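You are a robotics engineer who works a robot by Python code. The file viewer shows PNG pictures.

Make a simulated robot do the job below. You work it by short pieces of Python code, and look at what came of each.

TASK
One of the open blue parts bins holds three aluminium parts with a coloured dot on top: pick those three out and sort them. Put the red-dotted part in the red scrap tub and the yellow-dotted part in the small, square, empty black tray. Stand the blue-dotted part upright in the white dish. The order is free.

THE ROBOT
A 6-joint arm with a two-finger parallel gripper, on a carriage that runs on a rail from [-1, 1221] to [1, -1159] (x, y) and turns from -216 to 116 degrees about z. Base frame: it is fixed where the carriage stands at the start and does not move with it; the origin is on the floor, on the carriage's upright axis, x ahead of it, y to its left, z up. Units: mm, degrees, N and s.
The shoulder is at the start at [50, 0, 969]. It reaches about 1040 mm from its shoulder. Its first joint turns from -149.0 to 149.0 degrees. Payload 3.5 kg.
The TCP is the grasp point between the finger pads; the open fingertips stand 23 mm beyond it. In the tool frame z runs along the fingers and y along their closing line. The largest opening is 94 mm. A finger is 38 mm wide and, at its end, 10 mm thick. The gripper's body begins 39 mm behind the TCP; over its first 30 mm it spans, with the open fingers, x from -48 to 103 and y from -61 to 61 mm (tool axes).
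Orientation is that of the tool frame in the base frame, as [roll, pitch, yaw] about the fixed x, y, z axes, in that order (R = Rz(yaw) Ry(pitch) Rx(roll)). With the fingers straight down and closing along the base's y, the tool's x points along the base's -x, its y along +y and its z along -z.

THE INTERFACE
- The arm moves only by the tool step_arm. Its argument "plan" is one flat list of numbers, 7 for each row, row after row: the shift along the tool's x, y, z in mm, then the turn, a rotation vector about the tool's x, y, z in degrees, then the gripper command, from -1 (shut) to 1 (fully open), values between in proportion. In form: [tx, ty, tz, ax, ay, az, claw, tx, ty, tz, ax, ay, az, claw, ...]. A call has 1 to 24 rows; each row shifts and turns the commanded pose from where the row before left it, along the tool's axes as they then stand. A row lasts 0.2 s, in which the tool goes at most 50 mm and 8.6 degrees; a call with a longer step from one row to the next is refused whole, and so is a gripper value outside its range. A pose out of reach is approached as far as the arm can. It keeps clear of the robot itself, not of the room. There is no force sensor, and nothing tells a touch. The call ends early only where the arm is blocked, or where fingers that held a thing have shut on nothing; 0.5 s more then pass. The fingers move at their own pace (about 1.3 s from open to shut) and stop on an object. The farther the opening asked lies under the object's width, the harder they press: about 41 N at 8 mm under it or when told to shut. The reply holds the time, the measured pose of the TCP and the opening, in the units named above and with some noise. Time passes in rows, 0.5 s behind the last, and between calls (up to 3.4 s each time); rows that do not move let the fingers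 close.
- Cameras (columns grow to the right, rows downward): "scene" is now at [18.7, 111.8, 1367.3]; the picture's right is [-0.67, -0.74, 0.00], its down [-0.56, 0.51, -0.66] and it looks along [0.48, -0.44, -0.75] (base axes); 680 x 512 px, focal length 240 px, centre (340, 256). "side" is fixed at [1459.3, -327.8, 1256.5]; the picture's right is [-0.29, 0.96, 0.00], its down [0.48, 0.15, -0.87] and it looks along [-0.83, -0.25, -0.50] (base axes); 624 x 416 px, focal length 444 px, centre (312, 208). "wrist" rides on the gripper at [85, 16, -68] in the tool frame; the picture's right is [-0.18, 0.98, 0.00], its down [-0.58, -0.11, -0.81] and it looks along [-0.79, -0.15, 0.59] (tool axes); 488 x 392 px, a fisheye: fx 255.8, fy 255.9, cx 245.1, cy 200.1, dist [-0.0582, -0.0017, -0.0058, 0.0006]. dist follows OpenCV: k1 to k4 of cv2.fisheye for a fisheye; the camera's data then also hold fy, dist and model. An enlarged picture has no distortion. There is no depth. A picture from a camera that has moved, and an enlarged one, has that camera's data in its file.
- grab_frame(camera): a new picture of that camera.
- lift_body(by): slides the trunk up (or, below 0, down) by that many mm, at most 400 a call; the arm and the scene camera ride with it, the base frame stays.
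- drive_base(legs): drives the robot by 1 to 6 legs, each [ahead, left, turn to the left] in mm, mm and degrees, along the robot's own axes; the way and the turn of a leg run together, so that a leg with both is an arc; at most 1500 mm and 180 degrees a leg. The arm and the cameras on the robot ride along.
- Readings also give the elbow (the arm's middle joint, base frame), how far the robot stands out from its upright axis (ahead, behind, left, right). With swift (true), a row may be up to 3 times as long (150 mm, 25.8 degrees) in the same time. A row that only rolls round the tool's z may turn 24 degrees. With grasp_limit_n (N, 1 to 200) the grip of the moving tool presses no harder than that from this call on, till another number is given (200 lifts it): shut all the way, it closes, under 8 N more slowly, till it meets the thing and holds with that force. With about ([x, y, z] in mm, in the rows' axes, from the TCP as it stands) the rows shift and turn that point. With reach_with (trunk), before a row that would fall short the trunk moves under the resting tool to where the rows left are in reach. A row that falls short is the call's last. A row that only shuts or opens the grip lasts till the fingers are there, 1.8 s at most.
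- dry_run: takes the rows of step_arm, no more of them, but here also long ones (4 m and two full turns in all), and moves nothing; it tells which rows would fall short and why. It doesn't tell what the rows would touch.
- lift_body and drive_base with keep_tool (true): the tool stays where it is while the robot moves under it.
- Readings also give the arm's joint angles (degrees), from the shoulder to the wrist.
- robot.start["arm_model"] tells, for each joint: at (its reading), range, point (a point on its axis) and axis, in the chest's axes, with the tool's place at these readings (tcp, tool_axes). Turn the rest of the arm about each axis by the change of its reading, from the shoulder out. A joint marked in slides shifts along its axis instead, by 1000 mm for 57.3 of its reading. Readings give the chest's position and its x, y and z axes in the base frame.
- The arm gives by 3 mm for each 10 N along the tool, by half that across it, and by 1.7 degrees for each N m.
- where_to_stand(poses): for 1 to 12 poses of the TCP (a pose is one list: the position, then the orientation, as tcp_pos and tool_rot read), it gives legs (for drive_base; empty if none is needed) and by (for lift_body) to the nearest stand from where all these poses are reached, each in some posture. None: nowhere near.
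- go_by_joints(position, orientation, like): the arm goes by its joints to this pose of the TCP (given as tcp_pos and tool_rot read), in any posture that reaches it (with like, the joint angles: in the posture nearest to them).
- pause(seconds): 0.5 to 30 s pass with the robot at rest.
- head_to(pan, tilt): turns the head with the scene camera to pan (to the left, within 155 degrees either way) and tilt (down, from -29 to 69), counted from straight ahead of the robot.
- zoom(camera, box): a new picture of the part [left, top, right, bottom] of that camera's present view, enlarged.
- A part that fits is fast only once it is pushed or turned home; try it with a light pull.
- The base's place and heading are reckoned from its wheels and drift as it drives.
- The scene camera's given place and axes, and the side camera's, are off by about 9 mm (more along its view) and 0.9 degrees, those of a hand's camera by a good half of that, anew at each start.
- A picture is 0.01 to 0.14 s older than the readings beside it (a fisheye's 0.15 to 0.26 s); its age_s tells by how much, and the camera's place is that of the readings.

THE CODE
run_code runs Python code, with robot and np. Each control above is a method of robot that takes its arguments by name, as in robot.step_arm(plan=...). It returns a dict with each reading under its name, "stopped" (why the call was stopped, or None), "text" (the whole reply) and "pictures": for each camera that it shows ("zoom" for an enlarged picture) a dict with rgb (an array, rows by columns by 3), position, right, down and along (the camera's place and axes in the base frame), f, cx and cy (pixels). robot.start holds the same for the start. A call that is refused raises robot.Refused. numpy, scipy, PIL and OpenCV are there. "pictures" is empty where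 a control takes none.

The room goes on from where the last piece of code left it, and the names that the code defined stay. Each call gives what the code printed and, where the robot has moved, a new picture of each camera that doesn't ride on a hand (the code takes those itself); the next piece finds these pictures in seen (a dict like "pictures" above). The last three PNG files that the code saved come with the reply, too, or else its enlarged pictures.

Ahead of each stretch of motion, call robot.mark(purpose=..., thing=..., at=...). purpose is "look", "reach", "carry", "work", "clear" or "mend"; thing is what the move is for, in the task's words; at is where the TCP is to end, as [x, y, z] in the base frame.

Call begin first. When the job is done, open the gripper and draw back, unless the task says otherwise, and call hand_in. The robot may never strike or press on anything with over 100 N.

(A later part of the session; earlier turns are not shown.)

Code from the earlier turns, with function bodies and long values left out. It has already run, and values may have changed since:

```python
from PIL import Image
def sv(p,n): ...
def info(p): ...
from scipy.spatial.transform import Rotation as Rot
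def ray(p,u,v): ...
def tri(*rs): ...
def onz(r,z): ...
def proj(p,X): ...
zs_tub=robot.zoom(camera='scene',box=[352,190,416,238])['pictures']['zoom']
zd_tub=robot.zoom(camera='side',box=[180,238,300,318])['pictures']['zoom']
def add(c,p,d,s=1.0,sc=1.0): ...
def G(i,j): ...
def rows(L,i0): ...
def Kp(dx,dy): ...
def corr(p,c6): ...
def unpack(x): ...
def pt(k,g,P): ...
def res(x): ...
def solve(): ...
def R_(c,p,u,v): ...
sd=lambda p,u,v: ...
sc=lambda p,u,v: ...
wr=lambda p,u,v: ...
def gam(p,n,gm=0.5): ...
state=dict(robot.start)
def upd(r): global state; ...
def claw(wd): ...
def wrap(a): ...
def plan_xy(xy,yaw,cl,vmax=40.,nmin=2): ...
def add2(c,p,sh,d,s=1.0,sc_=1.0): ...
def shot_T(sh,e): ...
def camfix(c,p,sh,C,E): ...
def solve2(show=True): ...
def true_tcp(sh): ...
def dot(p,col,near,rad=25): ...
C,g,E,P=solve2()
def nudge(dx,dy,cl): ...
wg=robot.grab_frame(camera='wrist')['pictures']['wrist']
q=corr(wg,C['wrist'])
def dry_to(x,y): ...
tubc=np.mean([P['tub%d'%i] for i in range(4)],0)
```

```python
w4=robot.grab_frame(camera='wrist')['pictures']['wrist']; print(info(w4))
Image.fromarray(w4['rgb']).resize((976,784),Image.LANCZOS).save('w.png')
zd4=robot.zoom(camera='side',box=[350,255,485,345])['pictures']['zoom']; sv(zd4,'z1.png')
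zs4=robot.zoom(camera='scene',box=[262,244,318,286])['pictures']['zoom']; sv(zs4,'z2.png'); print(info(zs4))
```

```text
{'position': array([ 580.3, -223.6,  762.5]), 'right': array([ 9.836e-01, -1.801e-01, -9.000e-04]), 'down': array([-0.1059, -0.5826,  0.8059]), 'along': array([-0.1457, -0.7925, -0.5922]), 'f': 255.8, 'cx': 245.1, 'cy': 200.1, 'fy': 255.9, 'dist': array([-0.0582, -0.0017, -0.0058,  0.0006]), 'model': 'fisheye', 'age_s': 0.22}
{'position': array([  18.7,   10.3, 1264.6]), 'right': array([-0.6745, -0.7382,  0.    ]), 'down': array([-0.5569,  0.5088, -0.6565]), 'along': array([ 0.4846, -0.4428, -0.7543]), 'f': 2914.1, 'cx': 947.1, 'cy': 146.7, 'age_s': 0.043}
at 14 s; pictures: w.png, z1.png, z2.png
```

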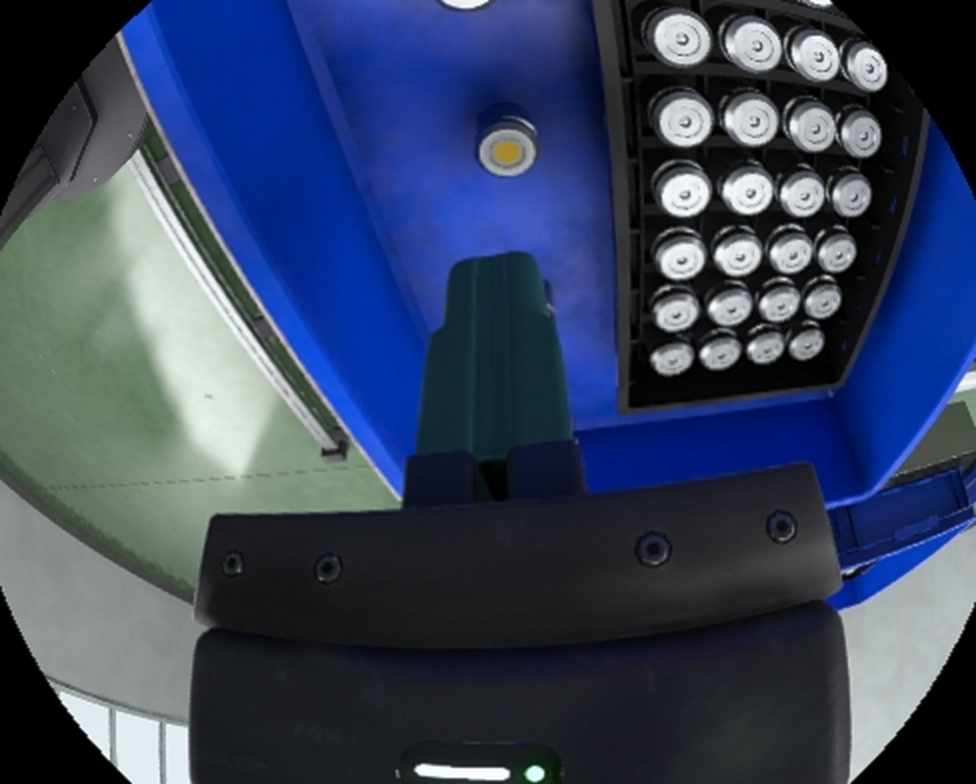

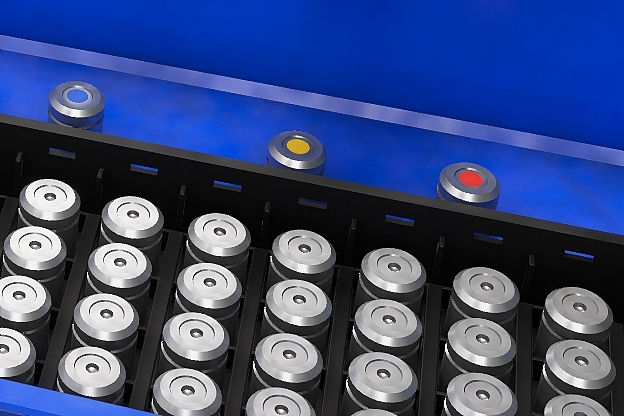

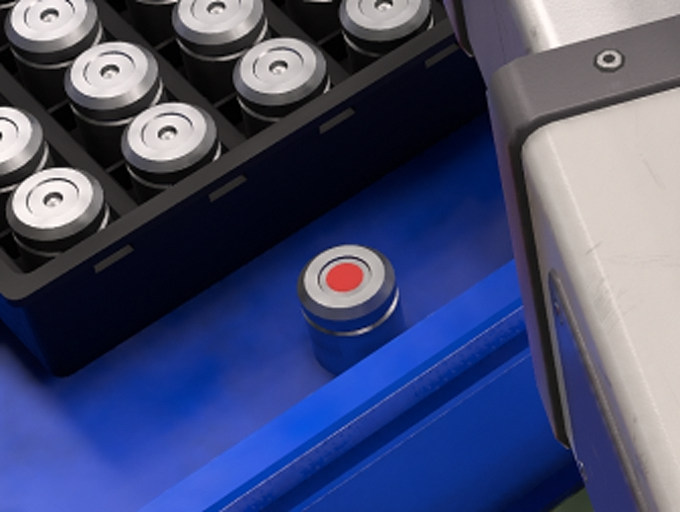

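```python
print('side',onz(sd(zd4,470,178),542.5),onz(sd(zd4,298,146),542.5),onz(sd(zd4,77,96),542.5))
print('scene',onz(sc(zs4,344,277),542.5),onz(sc(zs4,52,199),g[2]),pt(G(7,0),g,P))
print('wrist yellow',onz(wr(w4,507/2,152.5/2),542.5),P['yellow'])
red2=onz(sd(zd4,470,178),542.5)
```

```text
side [ 564.7 -238.4  542.5] [ 565.9 -327.   542.5] [ 560.  -447.6  542.5]
scene [ 563.3 -239.5  542.5] [ 650.7 -187.3  546.8] [ 650.09328585 -187.15668524  546.8134403 ]
wrist yellow [ 564.9 -326.9  542.5] [ 565.36180862 -327.47977571  542.51187919]
at 14 s; pictures: none, as the robot has not moved
```

```python
robot.mark(purpose='mend',thing='red-dotted part (pick it up again after it slipped)',at=[564.2,-239,537])
upd(robot.step_arm(plan=plan_xy([564.2,-239],90,claw(48),nmin=4),grasp_limit_n=200))
assert np.hypot(state['tcp_pos'][0]-564.2,state['tcp_pos'][1]+239)<3 and 44<state['gripper_width']<51
upd(robot.lift_body(by=537-state['tcp_pos'][2]))
assert state['stopped'] is None
upd(robot.step_arm(plan=[0,0,0,0,0,0,-1]))
wg=robot.grab_frame(camera='wrist')['pictures']['wrist']
Image.fromarray(wg['rgb']).resize((976,784),Image.LANCZOS).save('w.png')
```

```text
{'stopped': None, 't': 15.0, 'tcp_pos': [564.0, -239.2, 694.3], 'tool_rot': [-179.9, 0.1, 90.2], 'gripper_width': 48.3, 'joint angles': [15.0, 0.0, 3.7, 3.8, -0.1, -90.0, 74.8], 'robot x, y, heading': [4.2, -98.1, -0.2], 'chest position': [-0.4, -101.5, 866.0]}
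{'stopped': None, 't': 17.1, 'tcp_pos': [563.9, -238.3, 536.8], 'tool_rot': [-179.9, 0.0, 90.2], 'gripper_width': 48.3, 'joint angles': [15.0, 0.0, 3.7, 3.8, 0.0, -90.1, 74.8], 'robot x, y, heading': [4.2, -98.1, -0.2], 'chest position': [0.5, -101.6, 707.3]}
{'stopped': None, 't': 18.1, 'tcp_pos': [564.6, -239.6, 536.2], 'tool_rot': [-179.9, 0.0, 90.2], 'gripper_width': 30.1, 'joint angles': [15.0, 0.0, 3.7, 3.8, 0.0, -90.0, 74.8], 'robot x, y, heading': [4.2, -98.1, -0.2], 'chest position': [1.4, -101.9, 710.0]}
at 18 s; pictures: scene, side, w.png
```

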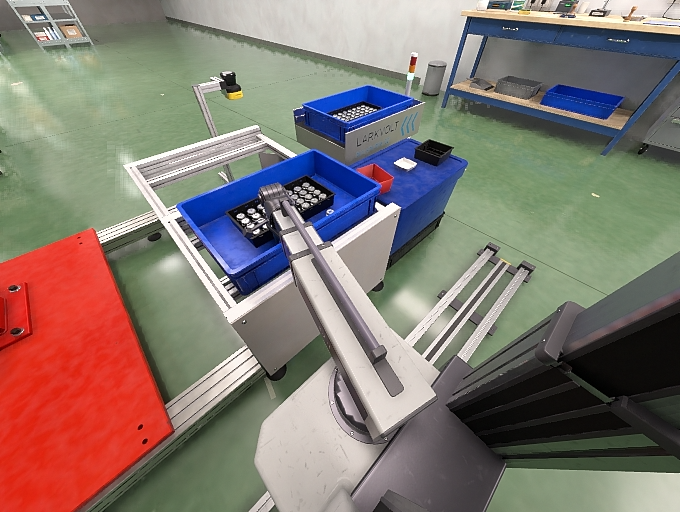

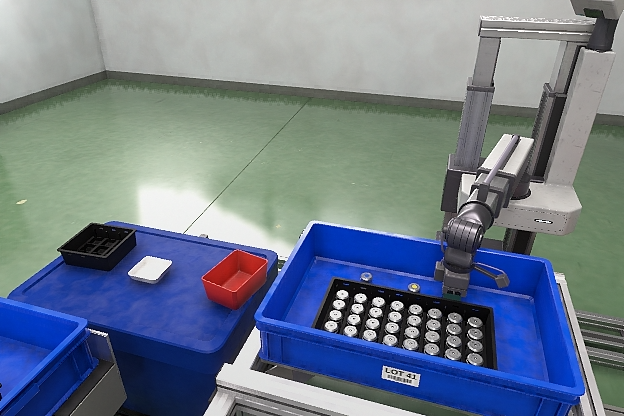

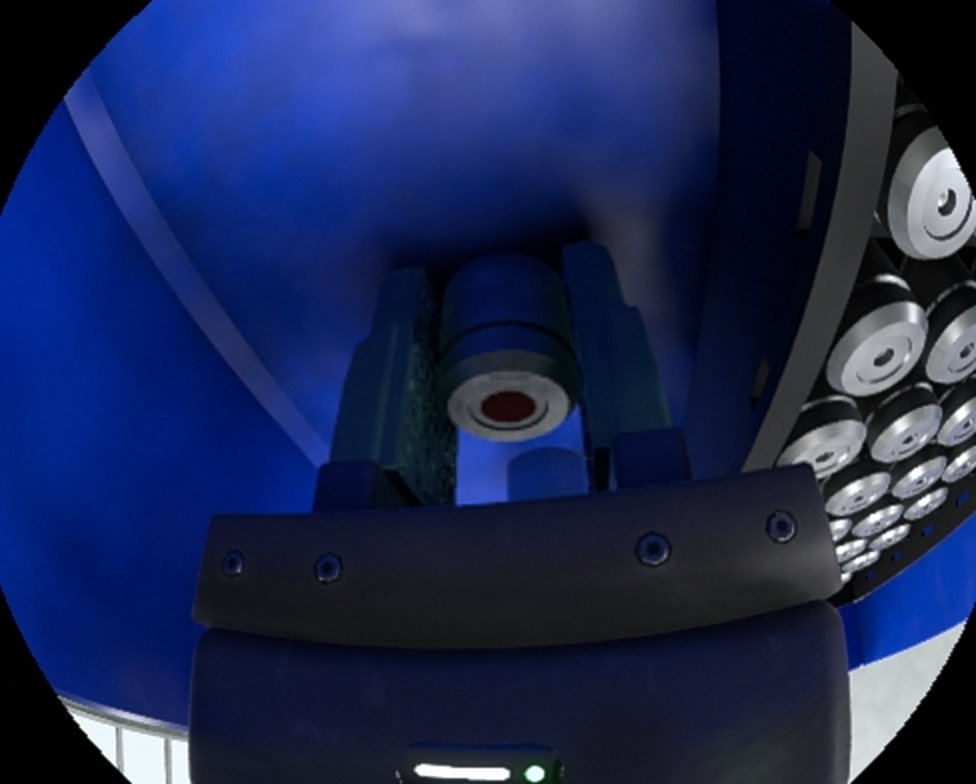

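```python
z_grasp_red=536.7
robot.mark(purpose='carry',thing='red-dotted part to the red scrap tub',at=[631,-779,499])
upd(robot.lift_body(by=145))
wl=robot.grab_frame(camera='wrist')['pictures']['wrist']
def pair(a,b,n):
    im=np.hstack([a['rgb'][100:260,170:340],b['rgb'][100:260,170:340]]); im=(255*(im/255.)**0.6).astype(np.uint8)
    Image.fromarray(im).resize((1020,480),Image.LANCZOS).save(n)
pair(wg,wl,'w.png')
```

```text
{'stopped': None, 't': 20.1, 'tcp_pos': [564.3, -239.7, 681.0], 'tool_rot': [-179.9, 0.0, 90.2], 'gripper_width': 30.1, 'joint angles': [15.0, 0.0, 3.7, 3.8, 0.0, -90.1, 74.8], 'robot x, y, heading': [4.2, -98.1, -0.2], 'chest position': [0.1, -100.7, 853.9]}
at 20 s; pictures: scene, side, w.png
```

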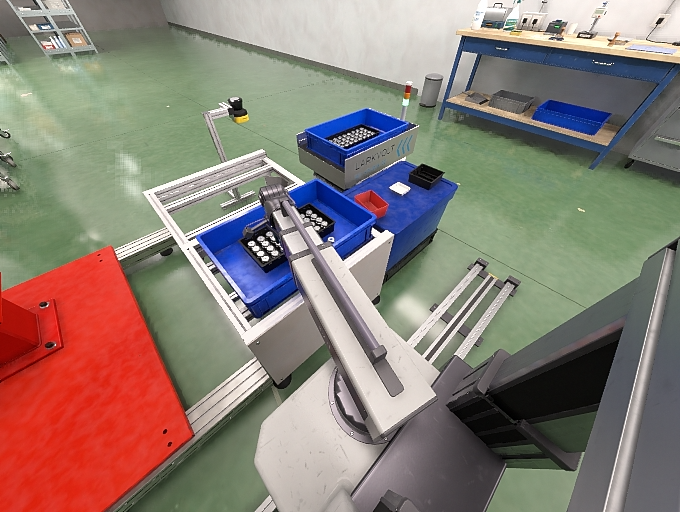

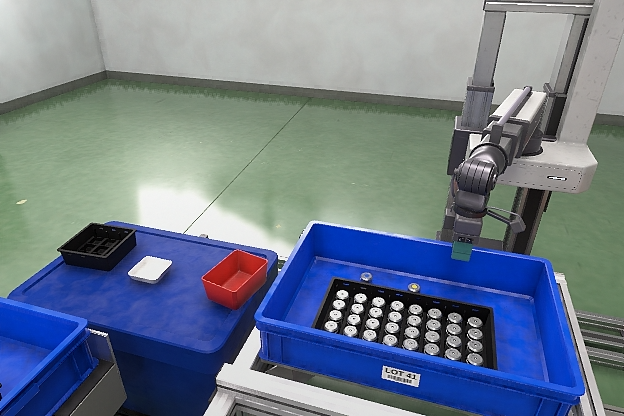

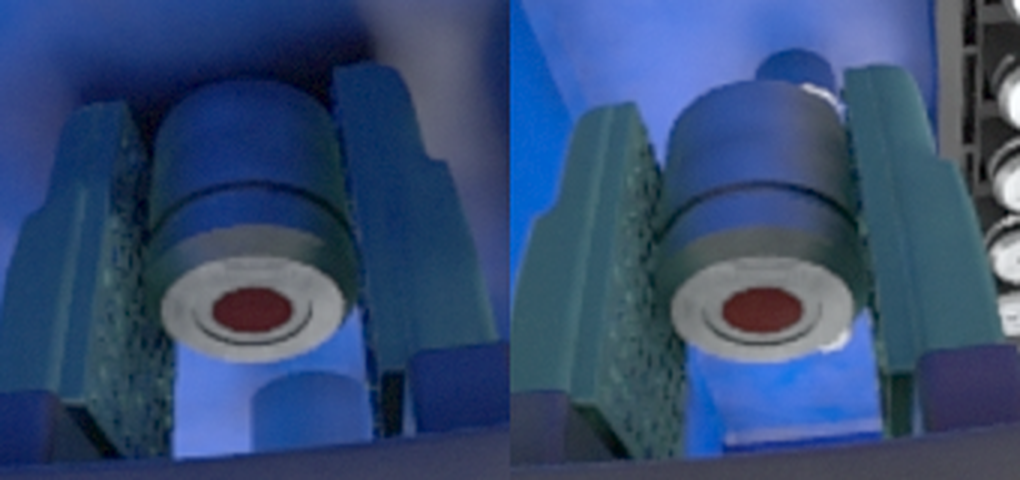

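```python
upd(robot.drive_base(legs=[[0,-535,0]]))
assert state['stopped'] is None and state['gripper_width']>25
upd(robot.step_arm(plan=plan_xy(tubc[:2],80,-1)))
w5=robot.grab_frame(camera='wrist')['pictures']['wrist']
Image.fromarray(w5['rgb']).resize((976,784),Image.LANCZOS).save('w.png')
print(2*proj(corr(w5,C['wrist']),[P['tub%d'%i] for i in range(4)]))
```

```text
{'stopped': None, 't': 23.3, 'tcp_pos': [564.4, -772.5, 683.0], 'tool_rot': [-179.9, -0.1, 90.4], 'gripper_width': 30.1, 'joint angles': [15.0, 0.0, 3.7, 3.8, 0.0, -90.0, 74.8], 'robot x, y, heading': [0.5, -635.7, 0.1], 'chest position': [0.6, -636.7, 854.1]}
{'stopped': None, 't': 24.5, 'tcp_pos': [631.3, -778.4, 681.6], 'tool_rot': [-179.8, 0.0, 79.9], 'gripper_width': 30.1, 'joint angles': [14.0, 0.0, 5.6, 5.7, 0.0, -90.2, 86.3], 'robot x, y, heading': [0.5, -636.2, 0.1], 'chest position': [0.7, -637.2, 854.1]}
[[663.09789406 206.8531034 ]
 [379.89607703 240.20327464]
 [310.30653069  64.65275379]
 [659.24742116  12.70931897]]
at 25 s; pictures: scene, side, w.png
```

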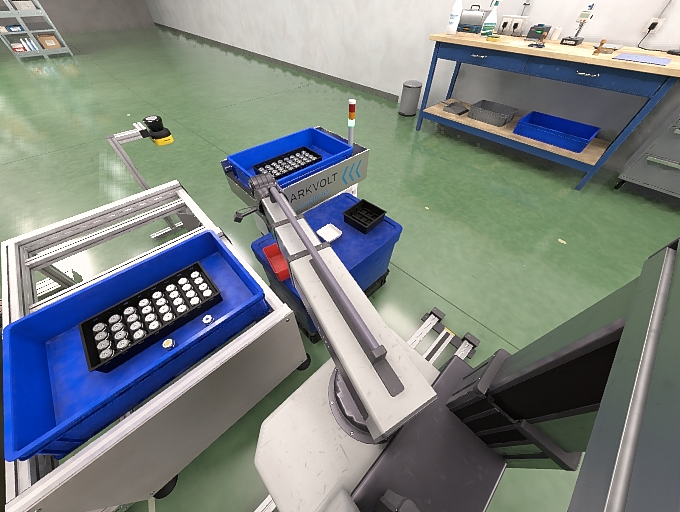

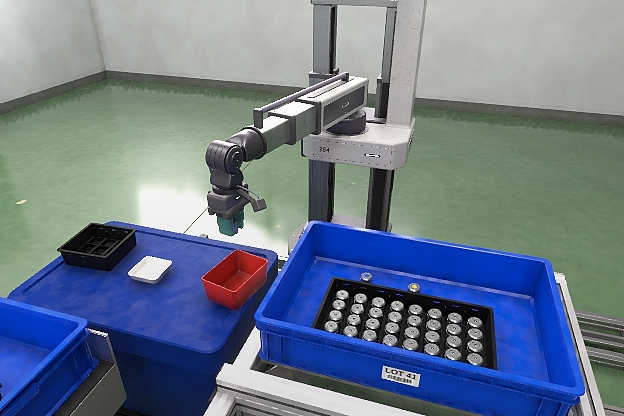

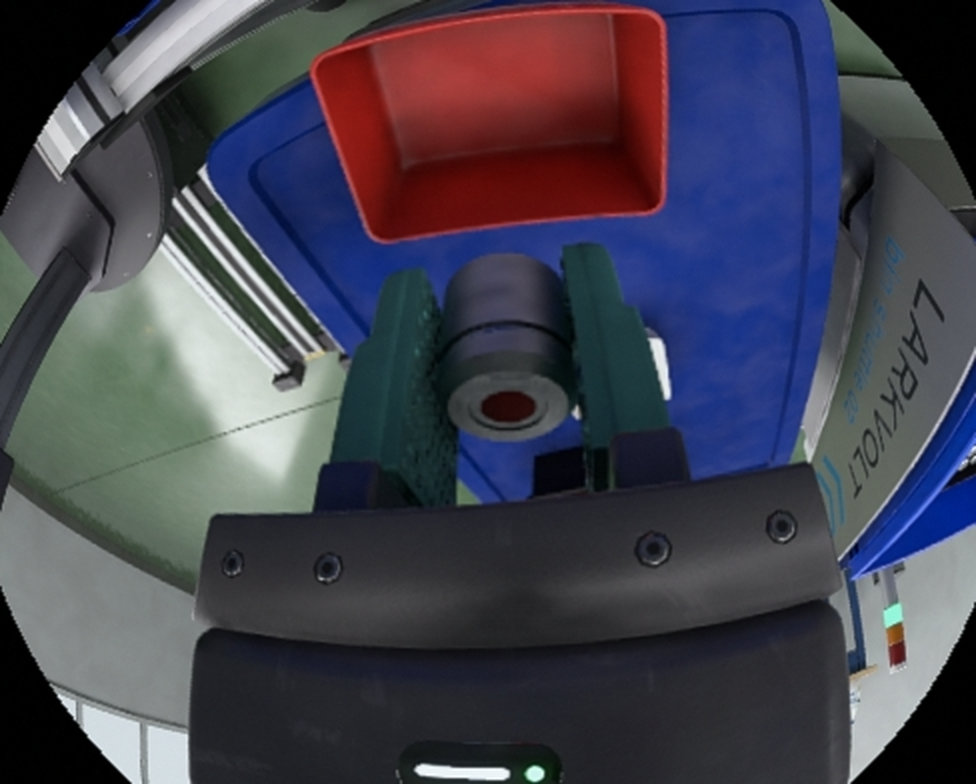

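```python
print('floor c1',tri(wr(w5,404/2,168/2),sd(zd_tub,307,173)))
print('floor c0',tri(wr(w5,622/2,140/2),sc(zs_tub,290,218)))
print('rim',tri(wr(w5,662/2,210/2),sd(zd_tub,112,210)),tri(wr(w5,374/2,241/2),sd(zd_tub,293,62)),tri(wr(w5,312/2,62/2),sd(zd_tub,456,116)),tri(wr(w5,662/2,13/2),sd(zd_tub,284,280)))
zs5=robot.zoom(camera='scene',box=[336,193,396,238])['pictures']['zoom']; gam(zs5,'z1.png'); print(info(zs5))
zs6=robot.zoom(camera='scene',box=[306,215,354,251])['pictures']['zoom']; gam(zs6,'z2.png',2.0); print(info(zs6))
zd6=robot.zoom(camera='side',box=[115,245,187,293])['pictures']['zoom']; gam(zd6,'z3.png',1.6); print(info(zd6))
```

```text
floor c1 (array([ 556.9, -810.1,  468.5]), [0.3, 0.3])
floor c0 (array([ 686.6, -835.8,  470.7]), [0.4, 0.4])
rim (array([ 691.2, -845.1,  537.9]), [0.4, 0.4]) (array([ 545.6, -817.6,  532.8]), [0.5, 0.5]) (array([ 571.8, -713.2,  539.4]), [0.1, 0.1]) (array([ 713.6, -742.6,  538.5]), [0.3, 0.3])
{'position': array([  19. , -524.9, 1252.4]), 'right': array([-0.6723, -0.7402,  0.    ]), 'down': array([-0.5584,  0.5072, -0.6565]), 'along': array([ 0.4859, -0.4414, -0.7544]), 'f': 2719.8, 'cx': 45.3, 'cy': 715.0, 'age_s': 0.045}
{'position': array([  19. , -524.9, 1252.4]), 'right': array([-0.6723, -0.7402,  0.    ]), 'down': array([-0.5584,  0.5072, -0.6565]), 'along': array([ 0.4859, -0.4414, -0.7544]), 'f': 3399.8, 'cx': 481.7, 'cy': 581.8, 'age_s': 0.045}
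{'position': array([1459.3, -327.8, 1256.5]), 'right': array([-0.2916,  0.9565,  0.    ]), 'down': array([ 0.4768,  0.1454, -0.8669]), 'along': array([-0.8292, -0.2528, -0.4984]), 'f': 3846.1, 'cx': 1707.3, 'cy': -320.7, 'age_s': 0.112}
at 25 s; pictures: z1.png, z2.png, z3.png
```

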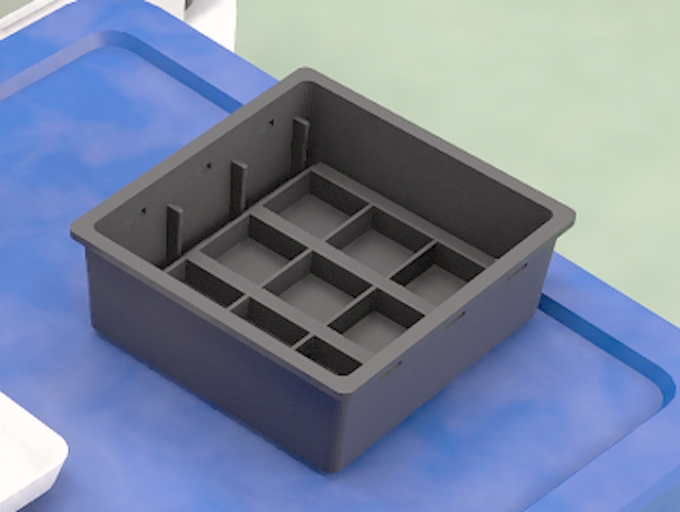

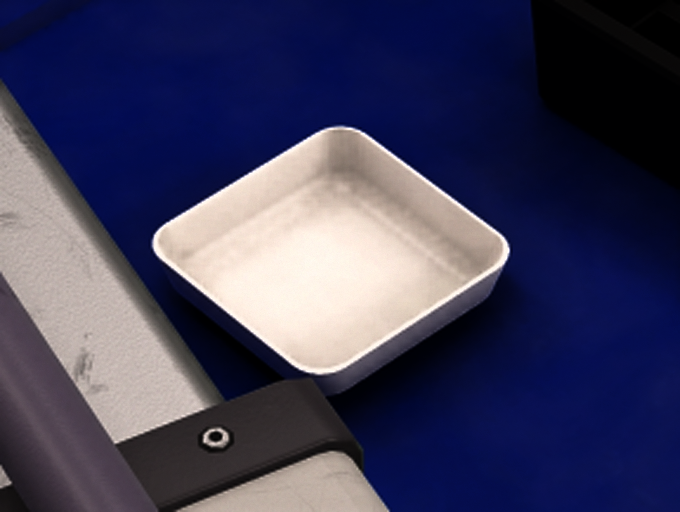

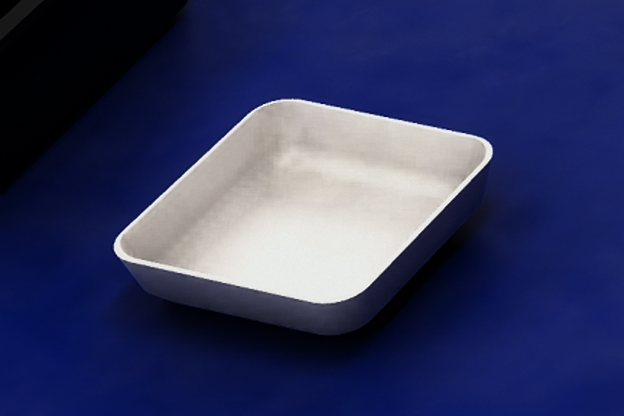

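```python
robot.mark(purpose='carry',thing='red-dotted part to the red scrap tub',at=[631,-779,496.5])
upd(robot.lift_body(by=496.5-682.0))
wa=robot.grab_frame(camera='wrist')['pictures']['wrist']
assert state['stopped'] is None and state['gripper_width']>25
robot.mark(purpose='clear',thing='red-dotted part',at=[631,-779,682])
upd(robot.step_arm(plan=[0,0,0,0,0,0,claw(48)]))
wb=robot.grab_frame(camera='wrist')['pictures']['wrist']
pair(wl,wb,'w.png')
Image.fromarray(wb['rgb']).resize((976,784),Image.LANCZOS).save('w2.png')
```

```text
{'stopped': None, 't': 27.0, 'tcp_pos': [630.5, -779.6, 500.1], 'tool_rot': [180.0, -0.1, 79.9], 'gripper_width': 29.7, 'joint angles': [14.0, 0.0, 5.6, 5.7, 0.0, -90.1, 86.3], 'robot x, y, heading': [0.5, -636.2, 0.1], 'chest position': [-0.8, -636.0, 668.8]}
{'stopped': None, 't': 27.8, 'tcp_pos': [630.2, -778.5, 496.0], 'tool_rot': [180.0, -0.1, 79.9], 'gripper_width': 48.1, 'joint angles': [14.0, 0.0, 5.6, 5.7, 0.0, -90.0, 86.3], 'robot x, y, heading': [0.5, -636.2, 0.1], 'chest position': [0.1, -635.7, 669.3]}
at 28 s; pictures: scene, side, w.png, w2.png
```

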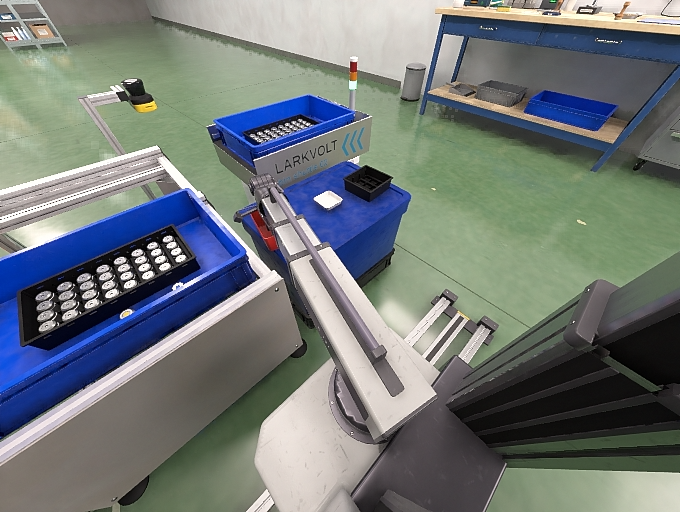

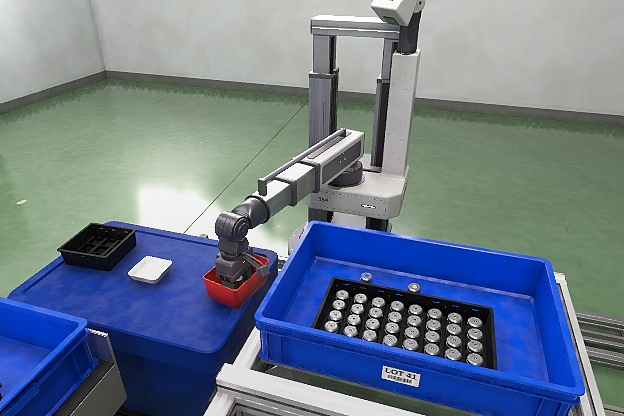

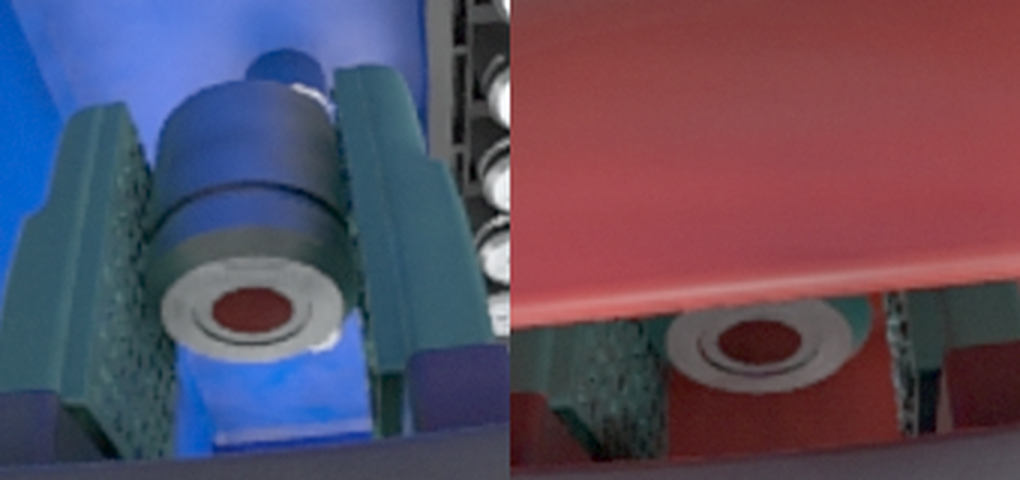

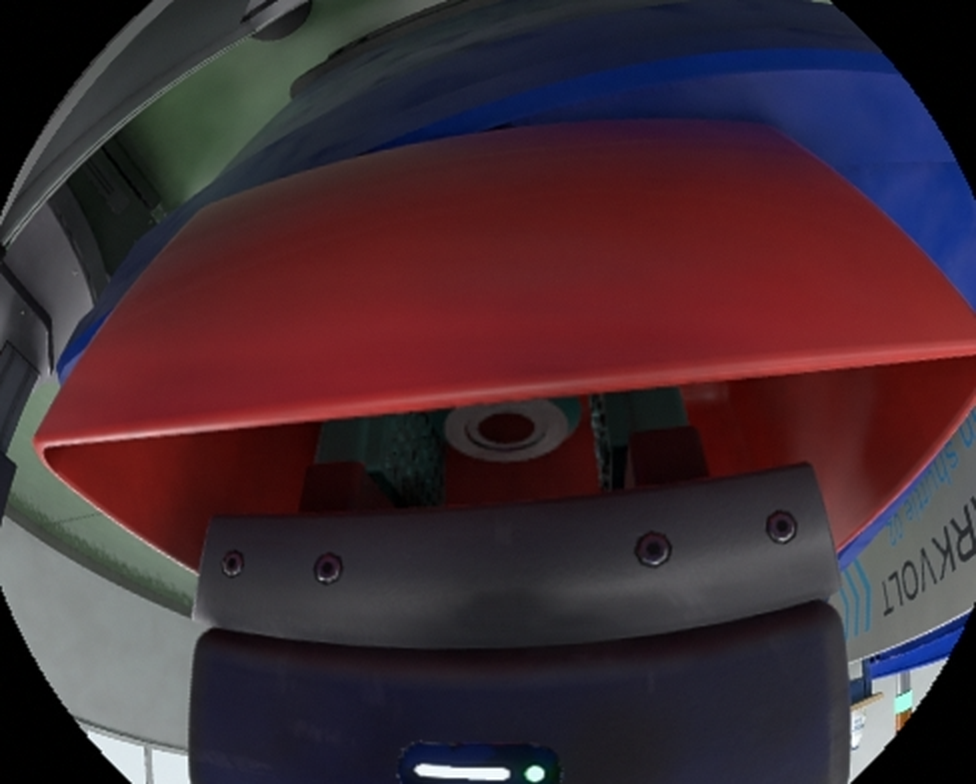

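```python
o,d=wr(wb,506/2,428/2); o0,d0=wr(wg,508.5/2,406.5/2)
print('grasp dot',onz((o0,d0),542.5),'tcp',wg['position'])
for z in (504,506,508,510): print(onz((o,d),z))
upd(robot.lift_body(by=180))
w6=robot.grab_frame(camera='wrist')['pictures']['wrist']; Image.fromarray(w6['rgb']).resize((976,784),Image.LANCZOS).save('w.png')
zd7=robot.zoom(camera='side',box=[180,238,300,318])['pictures']['zoom']; sv(zd7,'z1.png')
assert state['stopped'] is None and state['tcp_pos'][2]>670
robot.mark(purpose='reach',thing='blue-dotted part',at=[560,-448,537])
upd(robot.step_arm(plan=plan_xy([560.2,-447.8],90,claw(48))))
w7=robot.grab_frame(camera='wrist')['pictures']['wrist']; Image.fromarray(w7['rgb']).resize((976,784),Image.LANCZOS).save('w2.png')
print(2*proj(corr(w7,C['wrist']),[P['blue'],pt(G(0,0),g,P),pt(G(1,0),g,P)]))
```

```text
grasp dot [ 563.9 -238.7  542.5] tcp [ 579.9 -152.8  606.2]
[ 627.1 -783.   504. ]
[ 628.1 -780.2  506. ]
[ 629.  -777.3  508. ]
[ 630.  -774.4  510. ]
{'stopped': None, 't': 30.3, 'tcp_pos': [630.2, -778.6, 676.0], 'tool_rot': [180.0, -0.1, 79.9], 'gripper_width': 47.7, 'joint angles': [14.0, 0.0, 5.6, 5.7, 0.0, -90.0, 86.3], 'robot x, y, heading': [0.5, -636.2, 0.1], 'chest position': [0.3, -637.0, 848.1]}
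{'stopped': None, 't': 32.8, 'tcp_pos': [561.1, -449.4, 676.9], 'tool_rot': [-179.7, 0.2, 90.2], 'gripper_width': 47.7, 'joint angles': [-20.0, 0.0, 4.1, 4.2, -0.1, -90.3, 110.0], 'robot x, y, heading': [0.5, -636.2, 0.1], 'chest position': [0.4, -637.0, 848.0]}
[[499.77187828 132.63791709]
 [706.24949646 196.53980555]
 [709.39007669 115.98403034]]
at 33 s; pictures: scene, side, w.png, z1.png, w2.png
```

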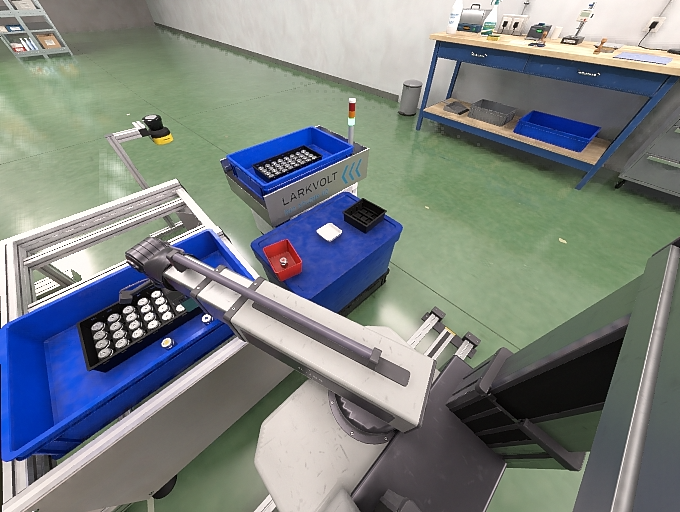

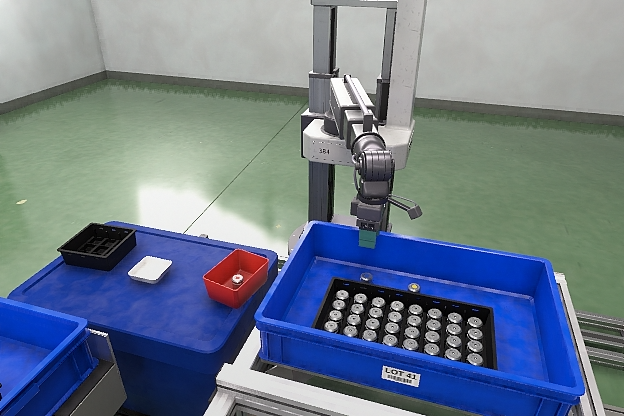

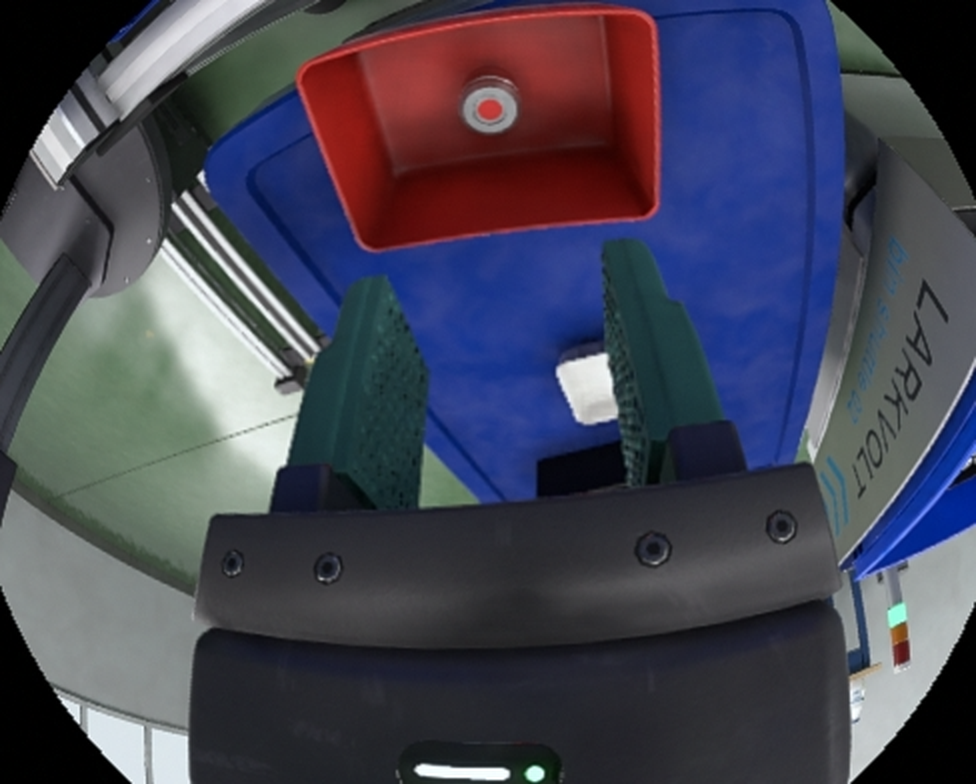

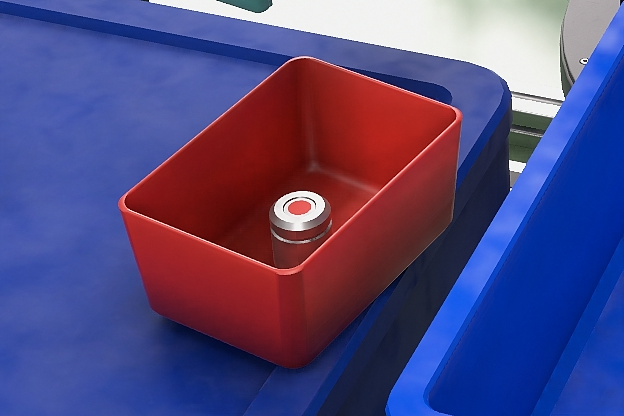

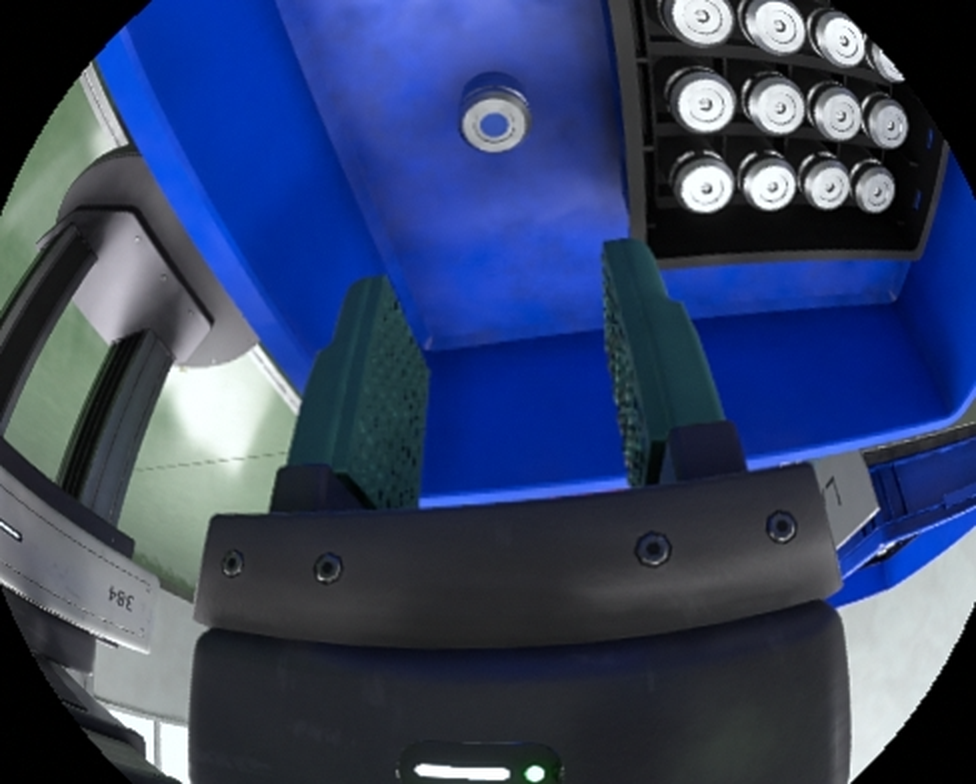

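```python
zs8=robot.zoom(camera='scene',box=[150,296,230,356])['pictures']['zoom']; sv(zs8,'z1.png')
print(proj(corr(zs8,C['scene']),[P['blue'],P['yellow']]))
zs9=robot.zoom(camera='scene',box=[256,212,352,284])['pictures']['zoom']; sv(zs9,'z2.png')
zd9=robot.zoom(camera='side',box=[310,210,430,290])['pictures']['zoom']; sv(zd9,'z3.png')
print(proj(corr(zd9,C['side']),[[560.2+34,-447.8-19,676.5-23],[560.2+34,-447.8+19,676.5-23],P['blue']]))
```

```text
[[477.8087701  187.68821173]
 [135.99735628 393.65834624]]
[[255.62646417 186.11261103]
 [338.45364854 200.84853373]
 [293.85337064 341.50595431]]
at 33 s; pictures: z1.png, z2.png, z3.png
```

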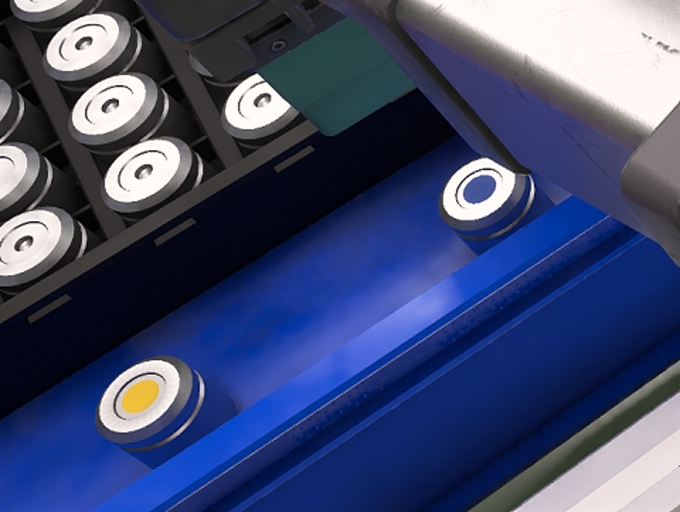

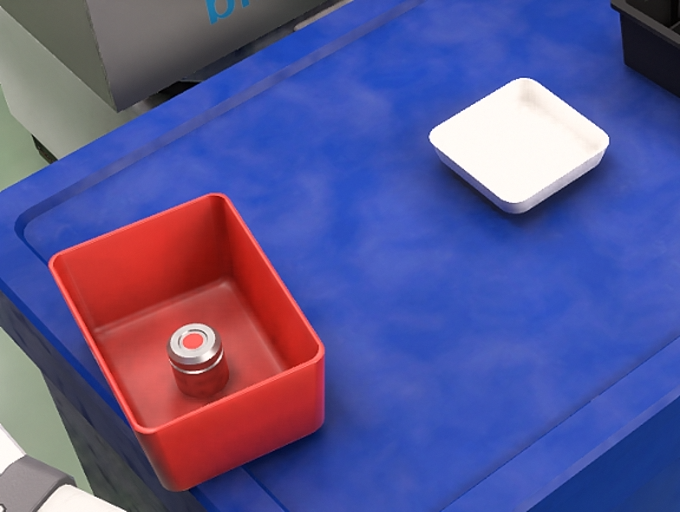

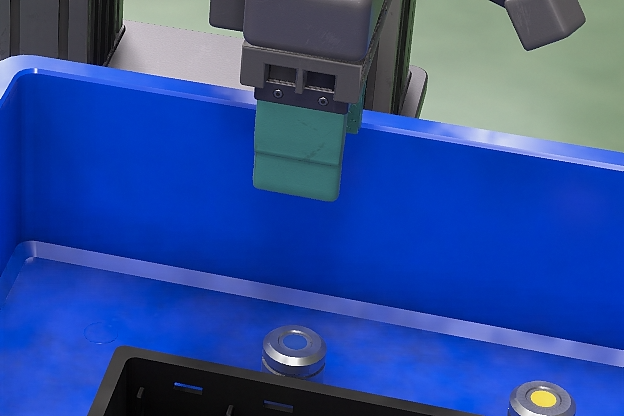

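```python
print('red top in tub',tri(sd(zd7,300,207),sc(zs9,194,340)))
print('blue',tri(sd(zd9,294.5,341.5),sc(zs8,480.5,189)),'yellow',tri(sd(zd9,543,399),sc(zs8,141,396.5)))
robot.mark(purpose='reach',thing='blue-dotted part',at=[560,-448,539])
upd(robot.lift_body(by=539-676.5))
assert state['stopped'] is None and abs(state['tcp_pos'][2]-539)<2.5
upd(robot.step_arm(plan=[0,0,0,0,0,0,-1]))
wgb=robot.grab_frame(camera='wrist')['pictures']['wrist']
assert 27<state['gripper_width']<33
robot.mark(purpose='carry',thing='blue-dotted part to the white dish',at=[641,-1037,502])
upd(robot.lift_body(by=143))
wlb=robot.grab_frame(camera='wrist')['pictures']['wrist']
pair(wgb,wlb,'w.png')
zd10=robot.zoom(camera='side',box=[330,215,405,265])['pictures']['zoom']; sv(zd10,'z3.png')
```

```text
red top in tub (array([ 626.3, -778.6,  506.1]), [0.6, 0.6])
blue (array([ 559.6, -448.1,  542.4]), [0.3, 0.3]) yellow (array([ 564.5, -327.5,  540.7]), [0.4, 0.4])
{'stopped': None, 't': 34.7, 'tcp_pos': [561.8, -450.1, 538.7], 'tool_rot': [-179.7, 0.1, 90.2], 'gripper_width': 47.7, 'joint angles': [-19.9, 0.0, 4.1, 4.2, 0.0, -90.3, 109.9], 'robot x, y, heading': [0.5, -636.2, 0.1], 'chest position': [-1.3, -637.0, 711.2]}
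{'stopped': None, 't': 35.6, 'tcp_pos': [561.5, -450.2, 538.9], 'tool_rot': [-179.7, 0.1, 90.2], 'gripper_width': 30.1, 'joint angles': [-19.9, 0.0, 4.1, 4.2, 0.0, -90.3, 109.9], 'robot x, y, heading': [0.5, -636.2, 0.1], 'chest position': [0.5, -636.6, 712.1]}
{'stopped': None, 't': 37.6, 'tcp_pos': [561.6, -450.8, 683.3], 'tool_rot': [-179.7, 0.1, 90.2], 'gripper_width': 30.1, 'joint angles': [-19.9, 0.0, 4.1, 4.2, 0.0, -90.3, 109.9], 'robot x, y, heading': [0.5, -636.2, 0.1], 'chest position': [-0.2, -636.0, 855.0]}
at 38 s; pictures: scene, side, w.png, z3.png
```

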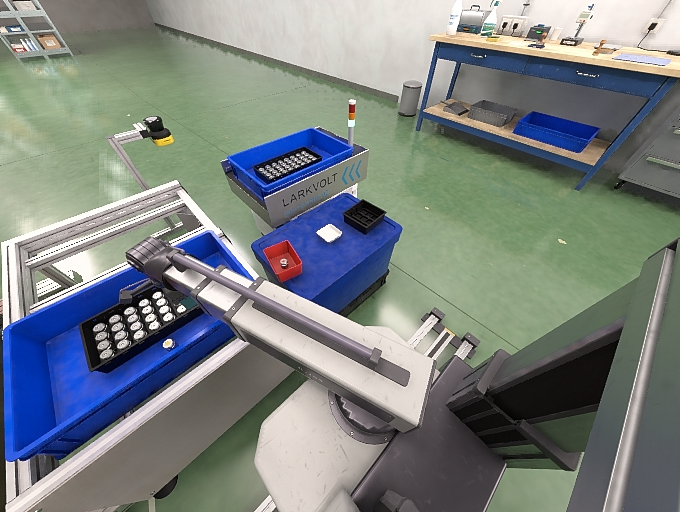

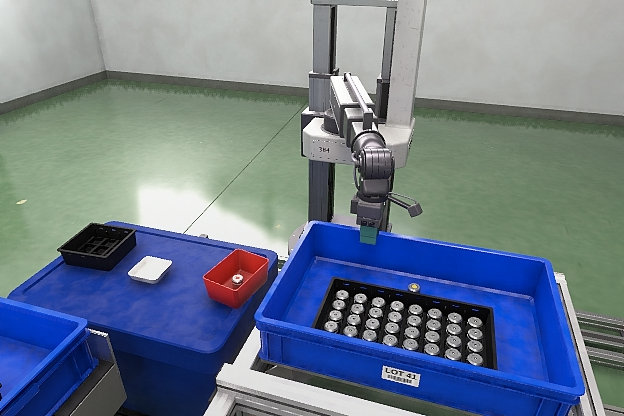

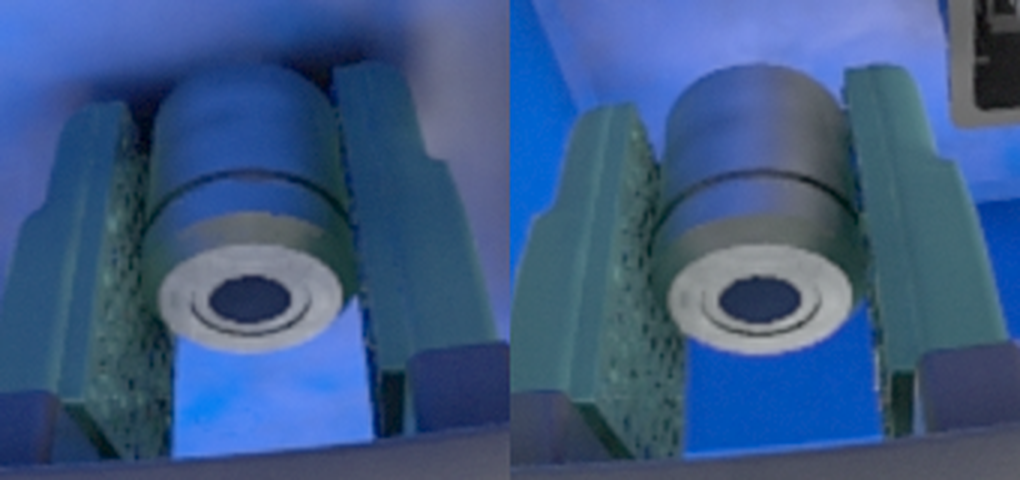

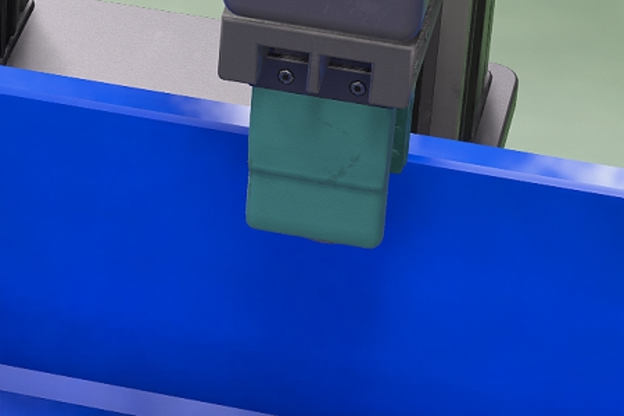

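```python
c0=onz(wr(wgb,253.4,200),542.5); print('top',c0)
o,d=wr(wgb,170+245/3,100+63/3)
for z in (506,508,510): p_=onz((o,d),z); print(z,np.linalg.norm(p_[:2]-c0[:2]))
dc=[tri(sc(zs6,*a),sd(zd6,*b)) for a,b in [((340,126),(116,252)),((510,250),(280,100)),((318,375),(490,146)),((152,243),(340,302))]]
print(dc); dishc=np.mean([x[0] for x in dc],0); print(dishc)
print('dish floor corners', [onz(sc(zs6,343,183),z) for z in (470,473)], [onz(sd(zd6,288,160),z) for z in (470,473)])
off=c0[:2]-np.array([561.6,-450.3]); print(off)
tgt=dishc[:2]-off
assert np.linalg.norm(tgt-[641,-1038])<8
robot.mark(purpose='carry',thing='blue-dotted part to the white dish',at=[float(tgt[0]),float(tgt[1]),502.5])
upd(robot.step_arm(plan=plan_xy(tgt,90,-1)))
w11=robot.grab_frame(camera='wrist')['pictures']['wrist']; Image.fromarray(w11['rgb']).resize((976,784),Image.LANCZOS).save('w2.png')
print(2*proj(corr(w11,C['wrist']),[x[0] for x in dc]))
```

```text
top [ 560.5 -449.5  542.5]
506 14.369411957348841
508 15.882380174268576
510 17.29653144419426
[(array([  683. , -1079.3,   488.8]), [0.1, 0.1]), (array([  598.6, -1078.8,   489.7]), [0.9, 0.9]), (array([ 599.4, -997.3,  488.9]), [0.5, 0.5]), (array([ 682.6, -997.4,  488.1]), [0.7, 0.7])]
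[  640.9   -1038.2     488.875]
dish floor corners [array([  676.8, -1074.6,   470. ]), array([  674.3, -1072.5,   473. ])] [array([  605.2, -1074.2,   470. ]), array([  608.5, -1071.3,   473. ])]
[-1.1  0.8]
{'stopped': None, 't': 41.8, 'tcp_pos': [640.8, -1035.6, 683.8], 'tool_rot': [-179.9, 0.1, 90.2], 'gripper_width': 30.1, 'joint angles': [34.2, 0.0, 8.9, 9.0, -0.1, -90.0, 55.8], 'robot x, y, heading': [0.5, -636.2, 0.1], 'chest position': [0.5, -636.3, 855.9]}
[[586.62456088 152.11740717]
 [437.69668494 173.77655486]
 [401.26402954  47.14000195]
 [567.15638908  19.52926781]]
at 42 s; pictures: scene, side, w2.png
```

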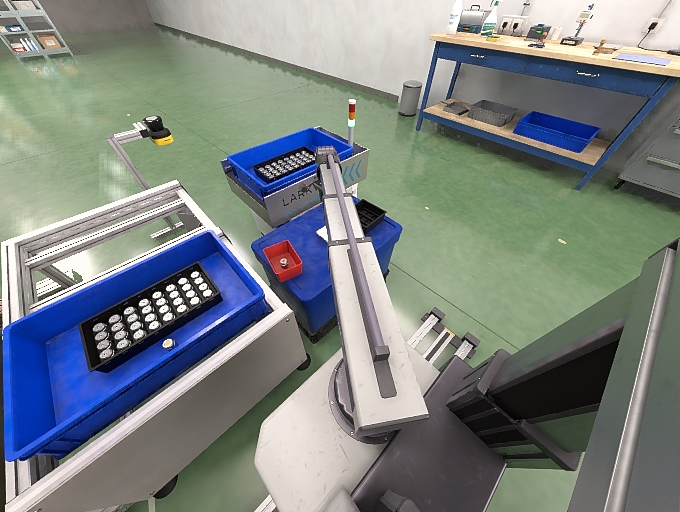

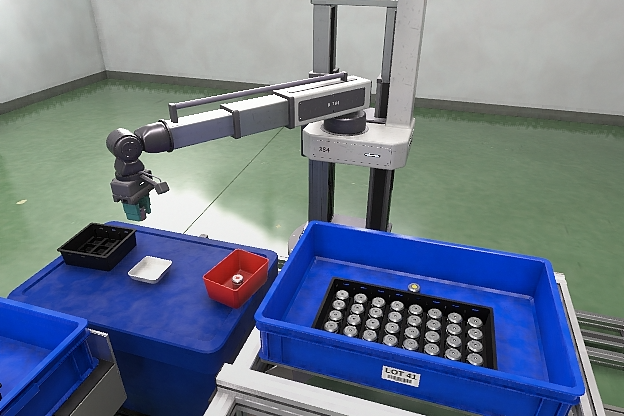

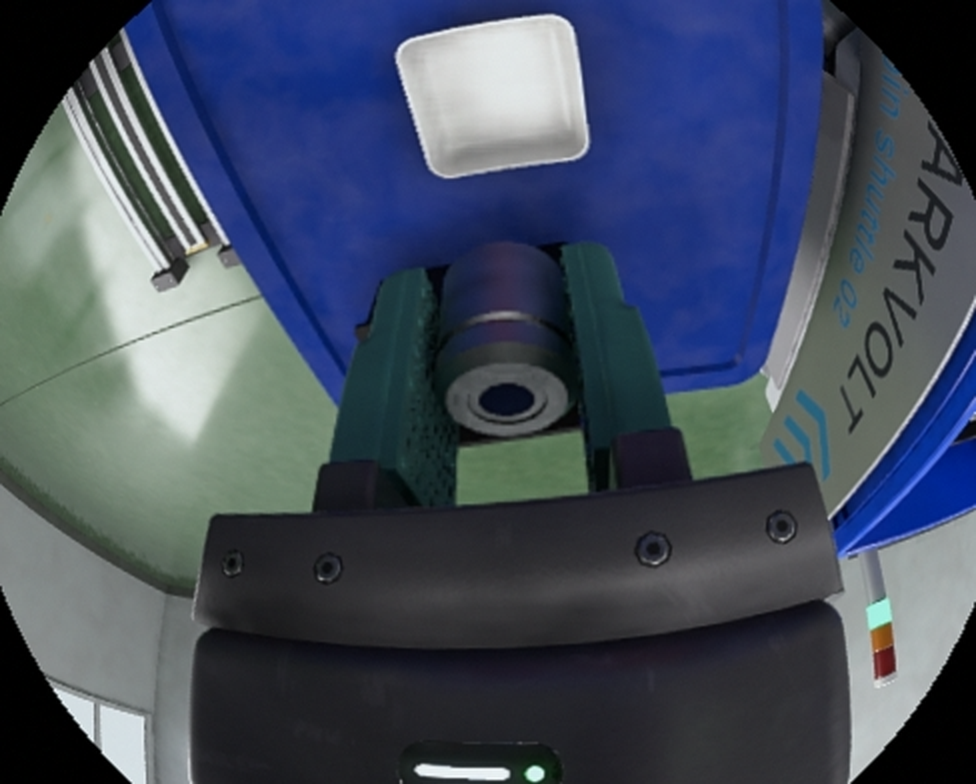

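```python
upd(robot.lift_body(by=502.7-683.4))
assert state['stopped'] is None and state['gripper_width']>25 and abs(state['tcp_pos'][2]-502.5)<3
robot.mark(purpose='clear',thing='blue-dotted part',at=[641,-1036,676])
upd(robot.step_arm(plan=[0,0,0,0,0,0,claw(44)]))
wb2=robot.grab_frame(camera='wrist')['pictures']['wrist']
pair(wlb,wb2,'w.png')
Image.fromarray(wb2['rgb']).resize((976,784),Image.LANCZOS).save('w2.png')
zd12=robot.zoom(camera='side',box=[105,232,195,292])['pictures']['zoom']; sv(zd12,'z3.png')
```

```text
{'stopped': None, 't': 44.3, 'tcp_pos': [641.7, -1034.9, 503.4], 'tool_rot': [180.0, 0.1, 90.2], 'gripper_width': 30.1, 'joint angles': [34.2, 0.0, 8.9, 9.0, 0.0, -90.0, 55.8], 'robot x, y, heading': [0.5, -636.2, 0.1], 'chest position': [-0.3, -635.7, 674.9]}
{'stopped': None, 't': 45.1, 'tcp_pos': [642.4, -1034.7, 501.6], 'tool_rot': [180.0, 0.1, 90.2], 'gripper_width': 43.9, 'joint angles': [34.2, 0.0, 8.9, 9.0, 0.0, -89.9, 55.8], 'robot x, y, heading': [0.5, -636.2, 0.1], 'chest position': [0.6, -636.9, 674.3]}
at 45 s; pictures: scene, side, w.png, w2.png, z3.png
```

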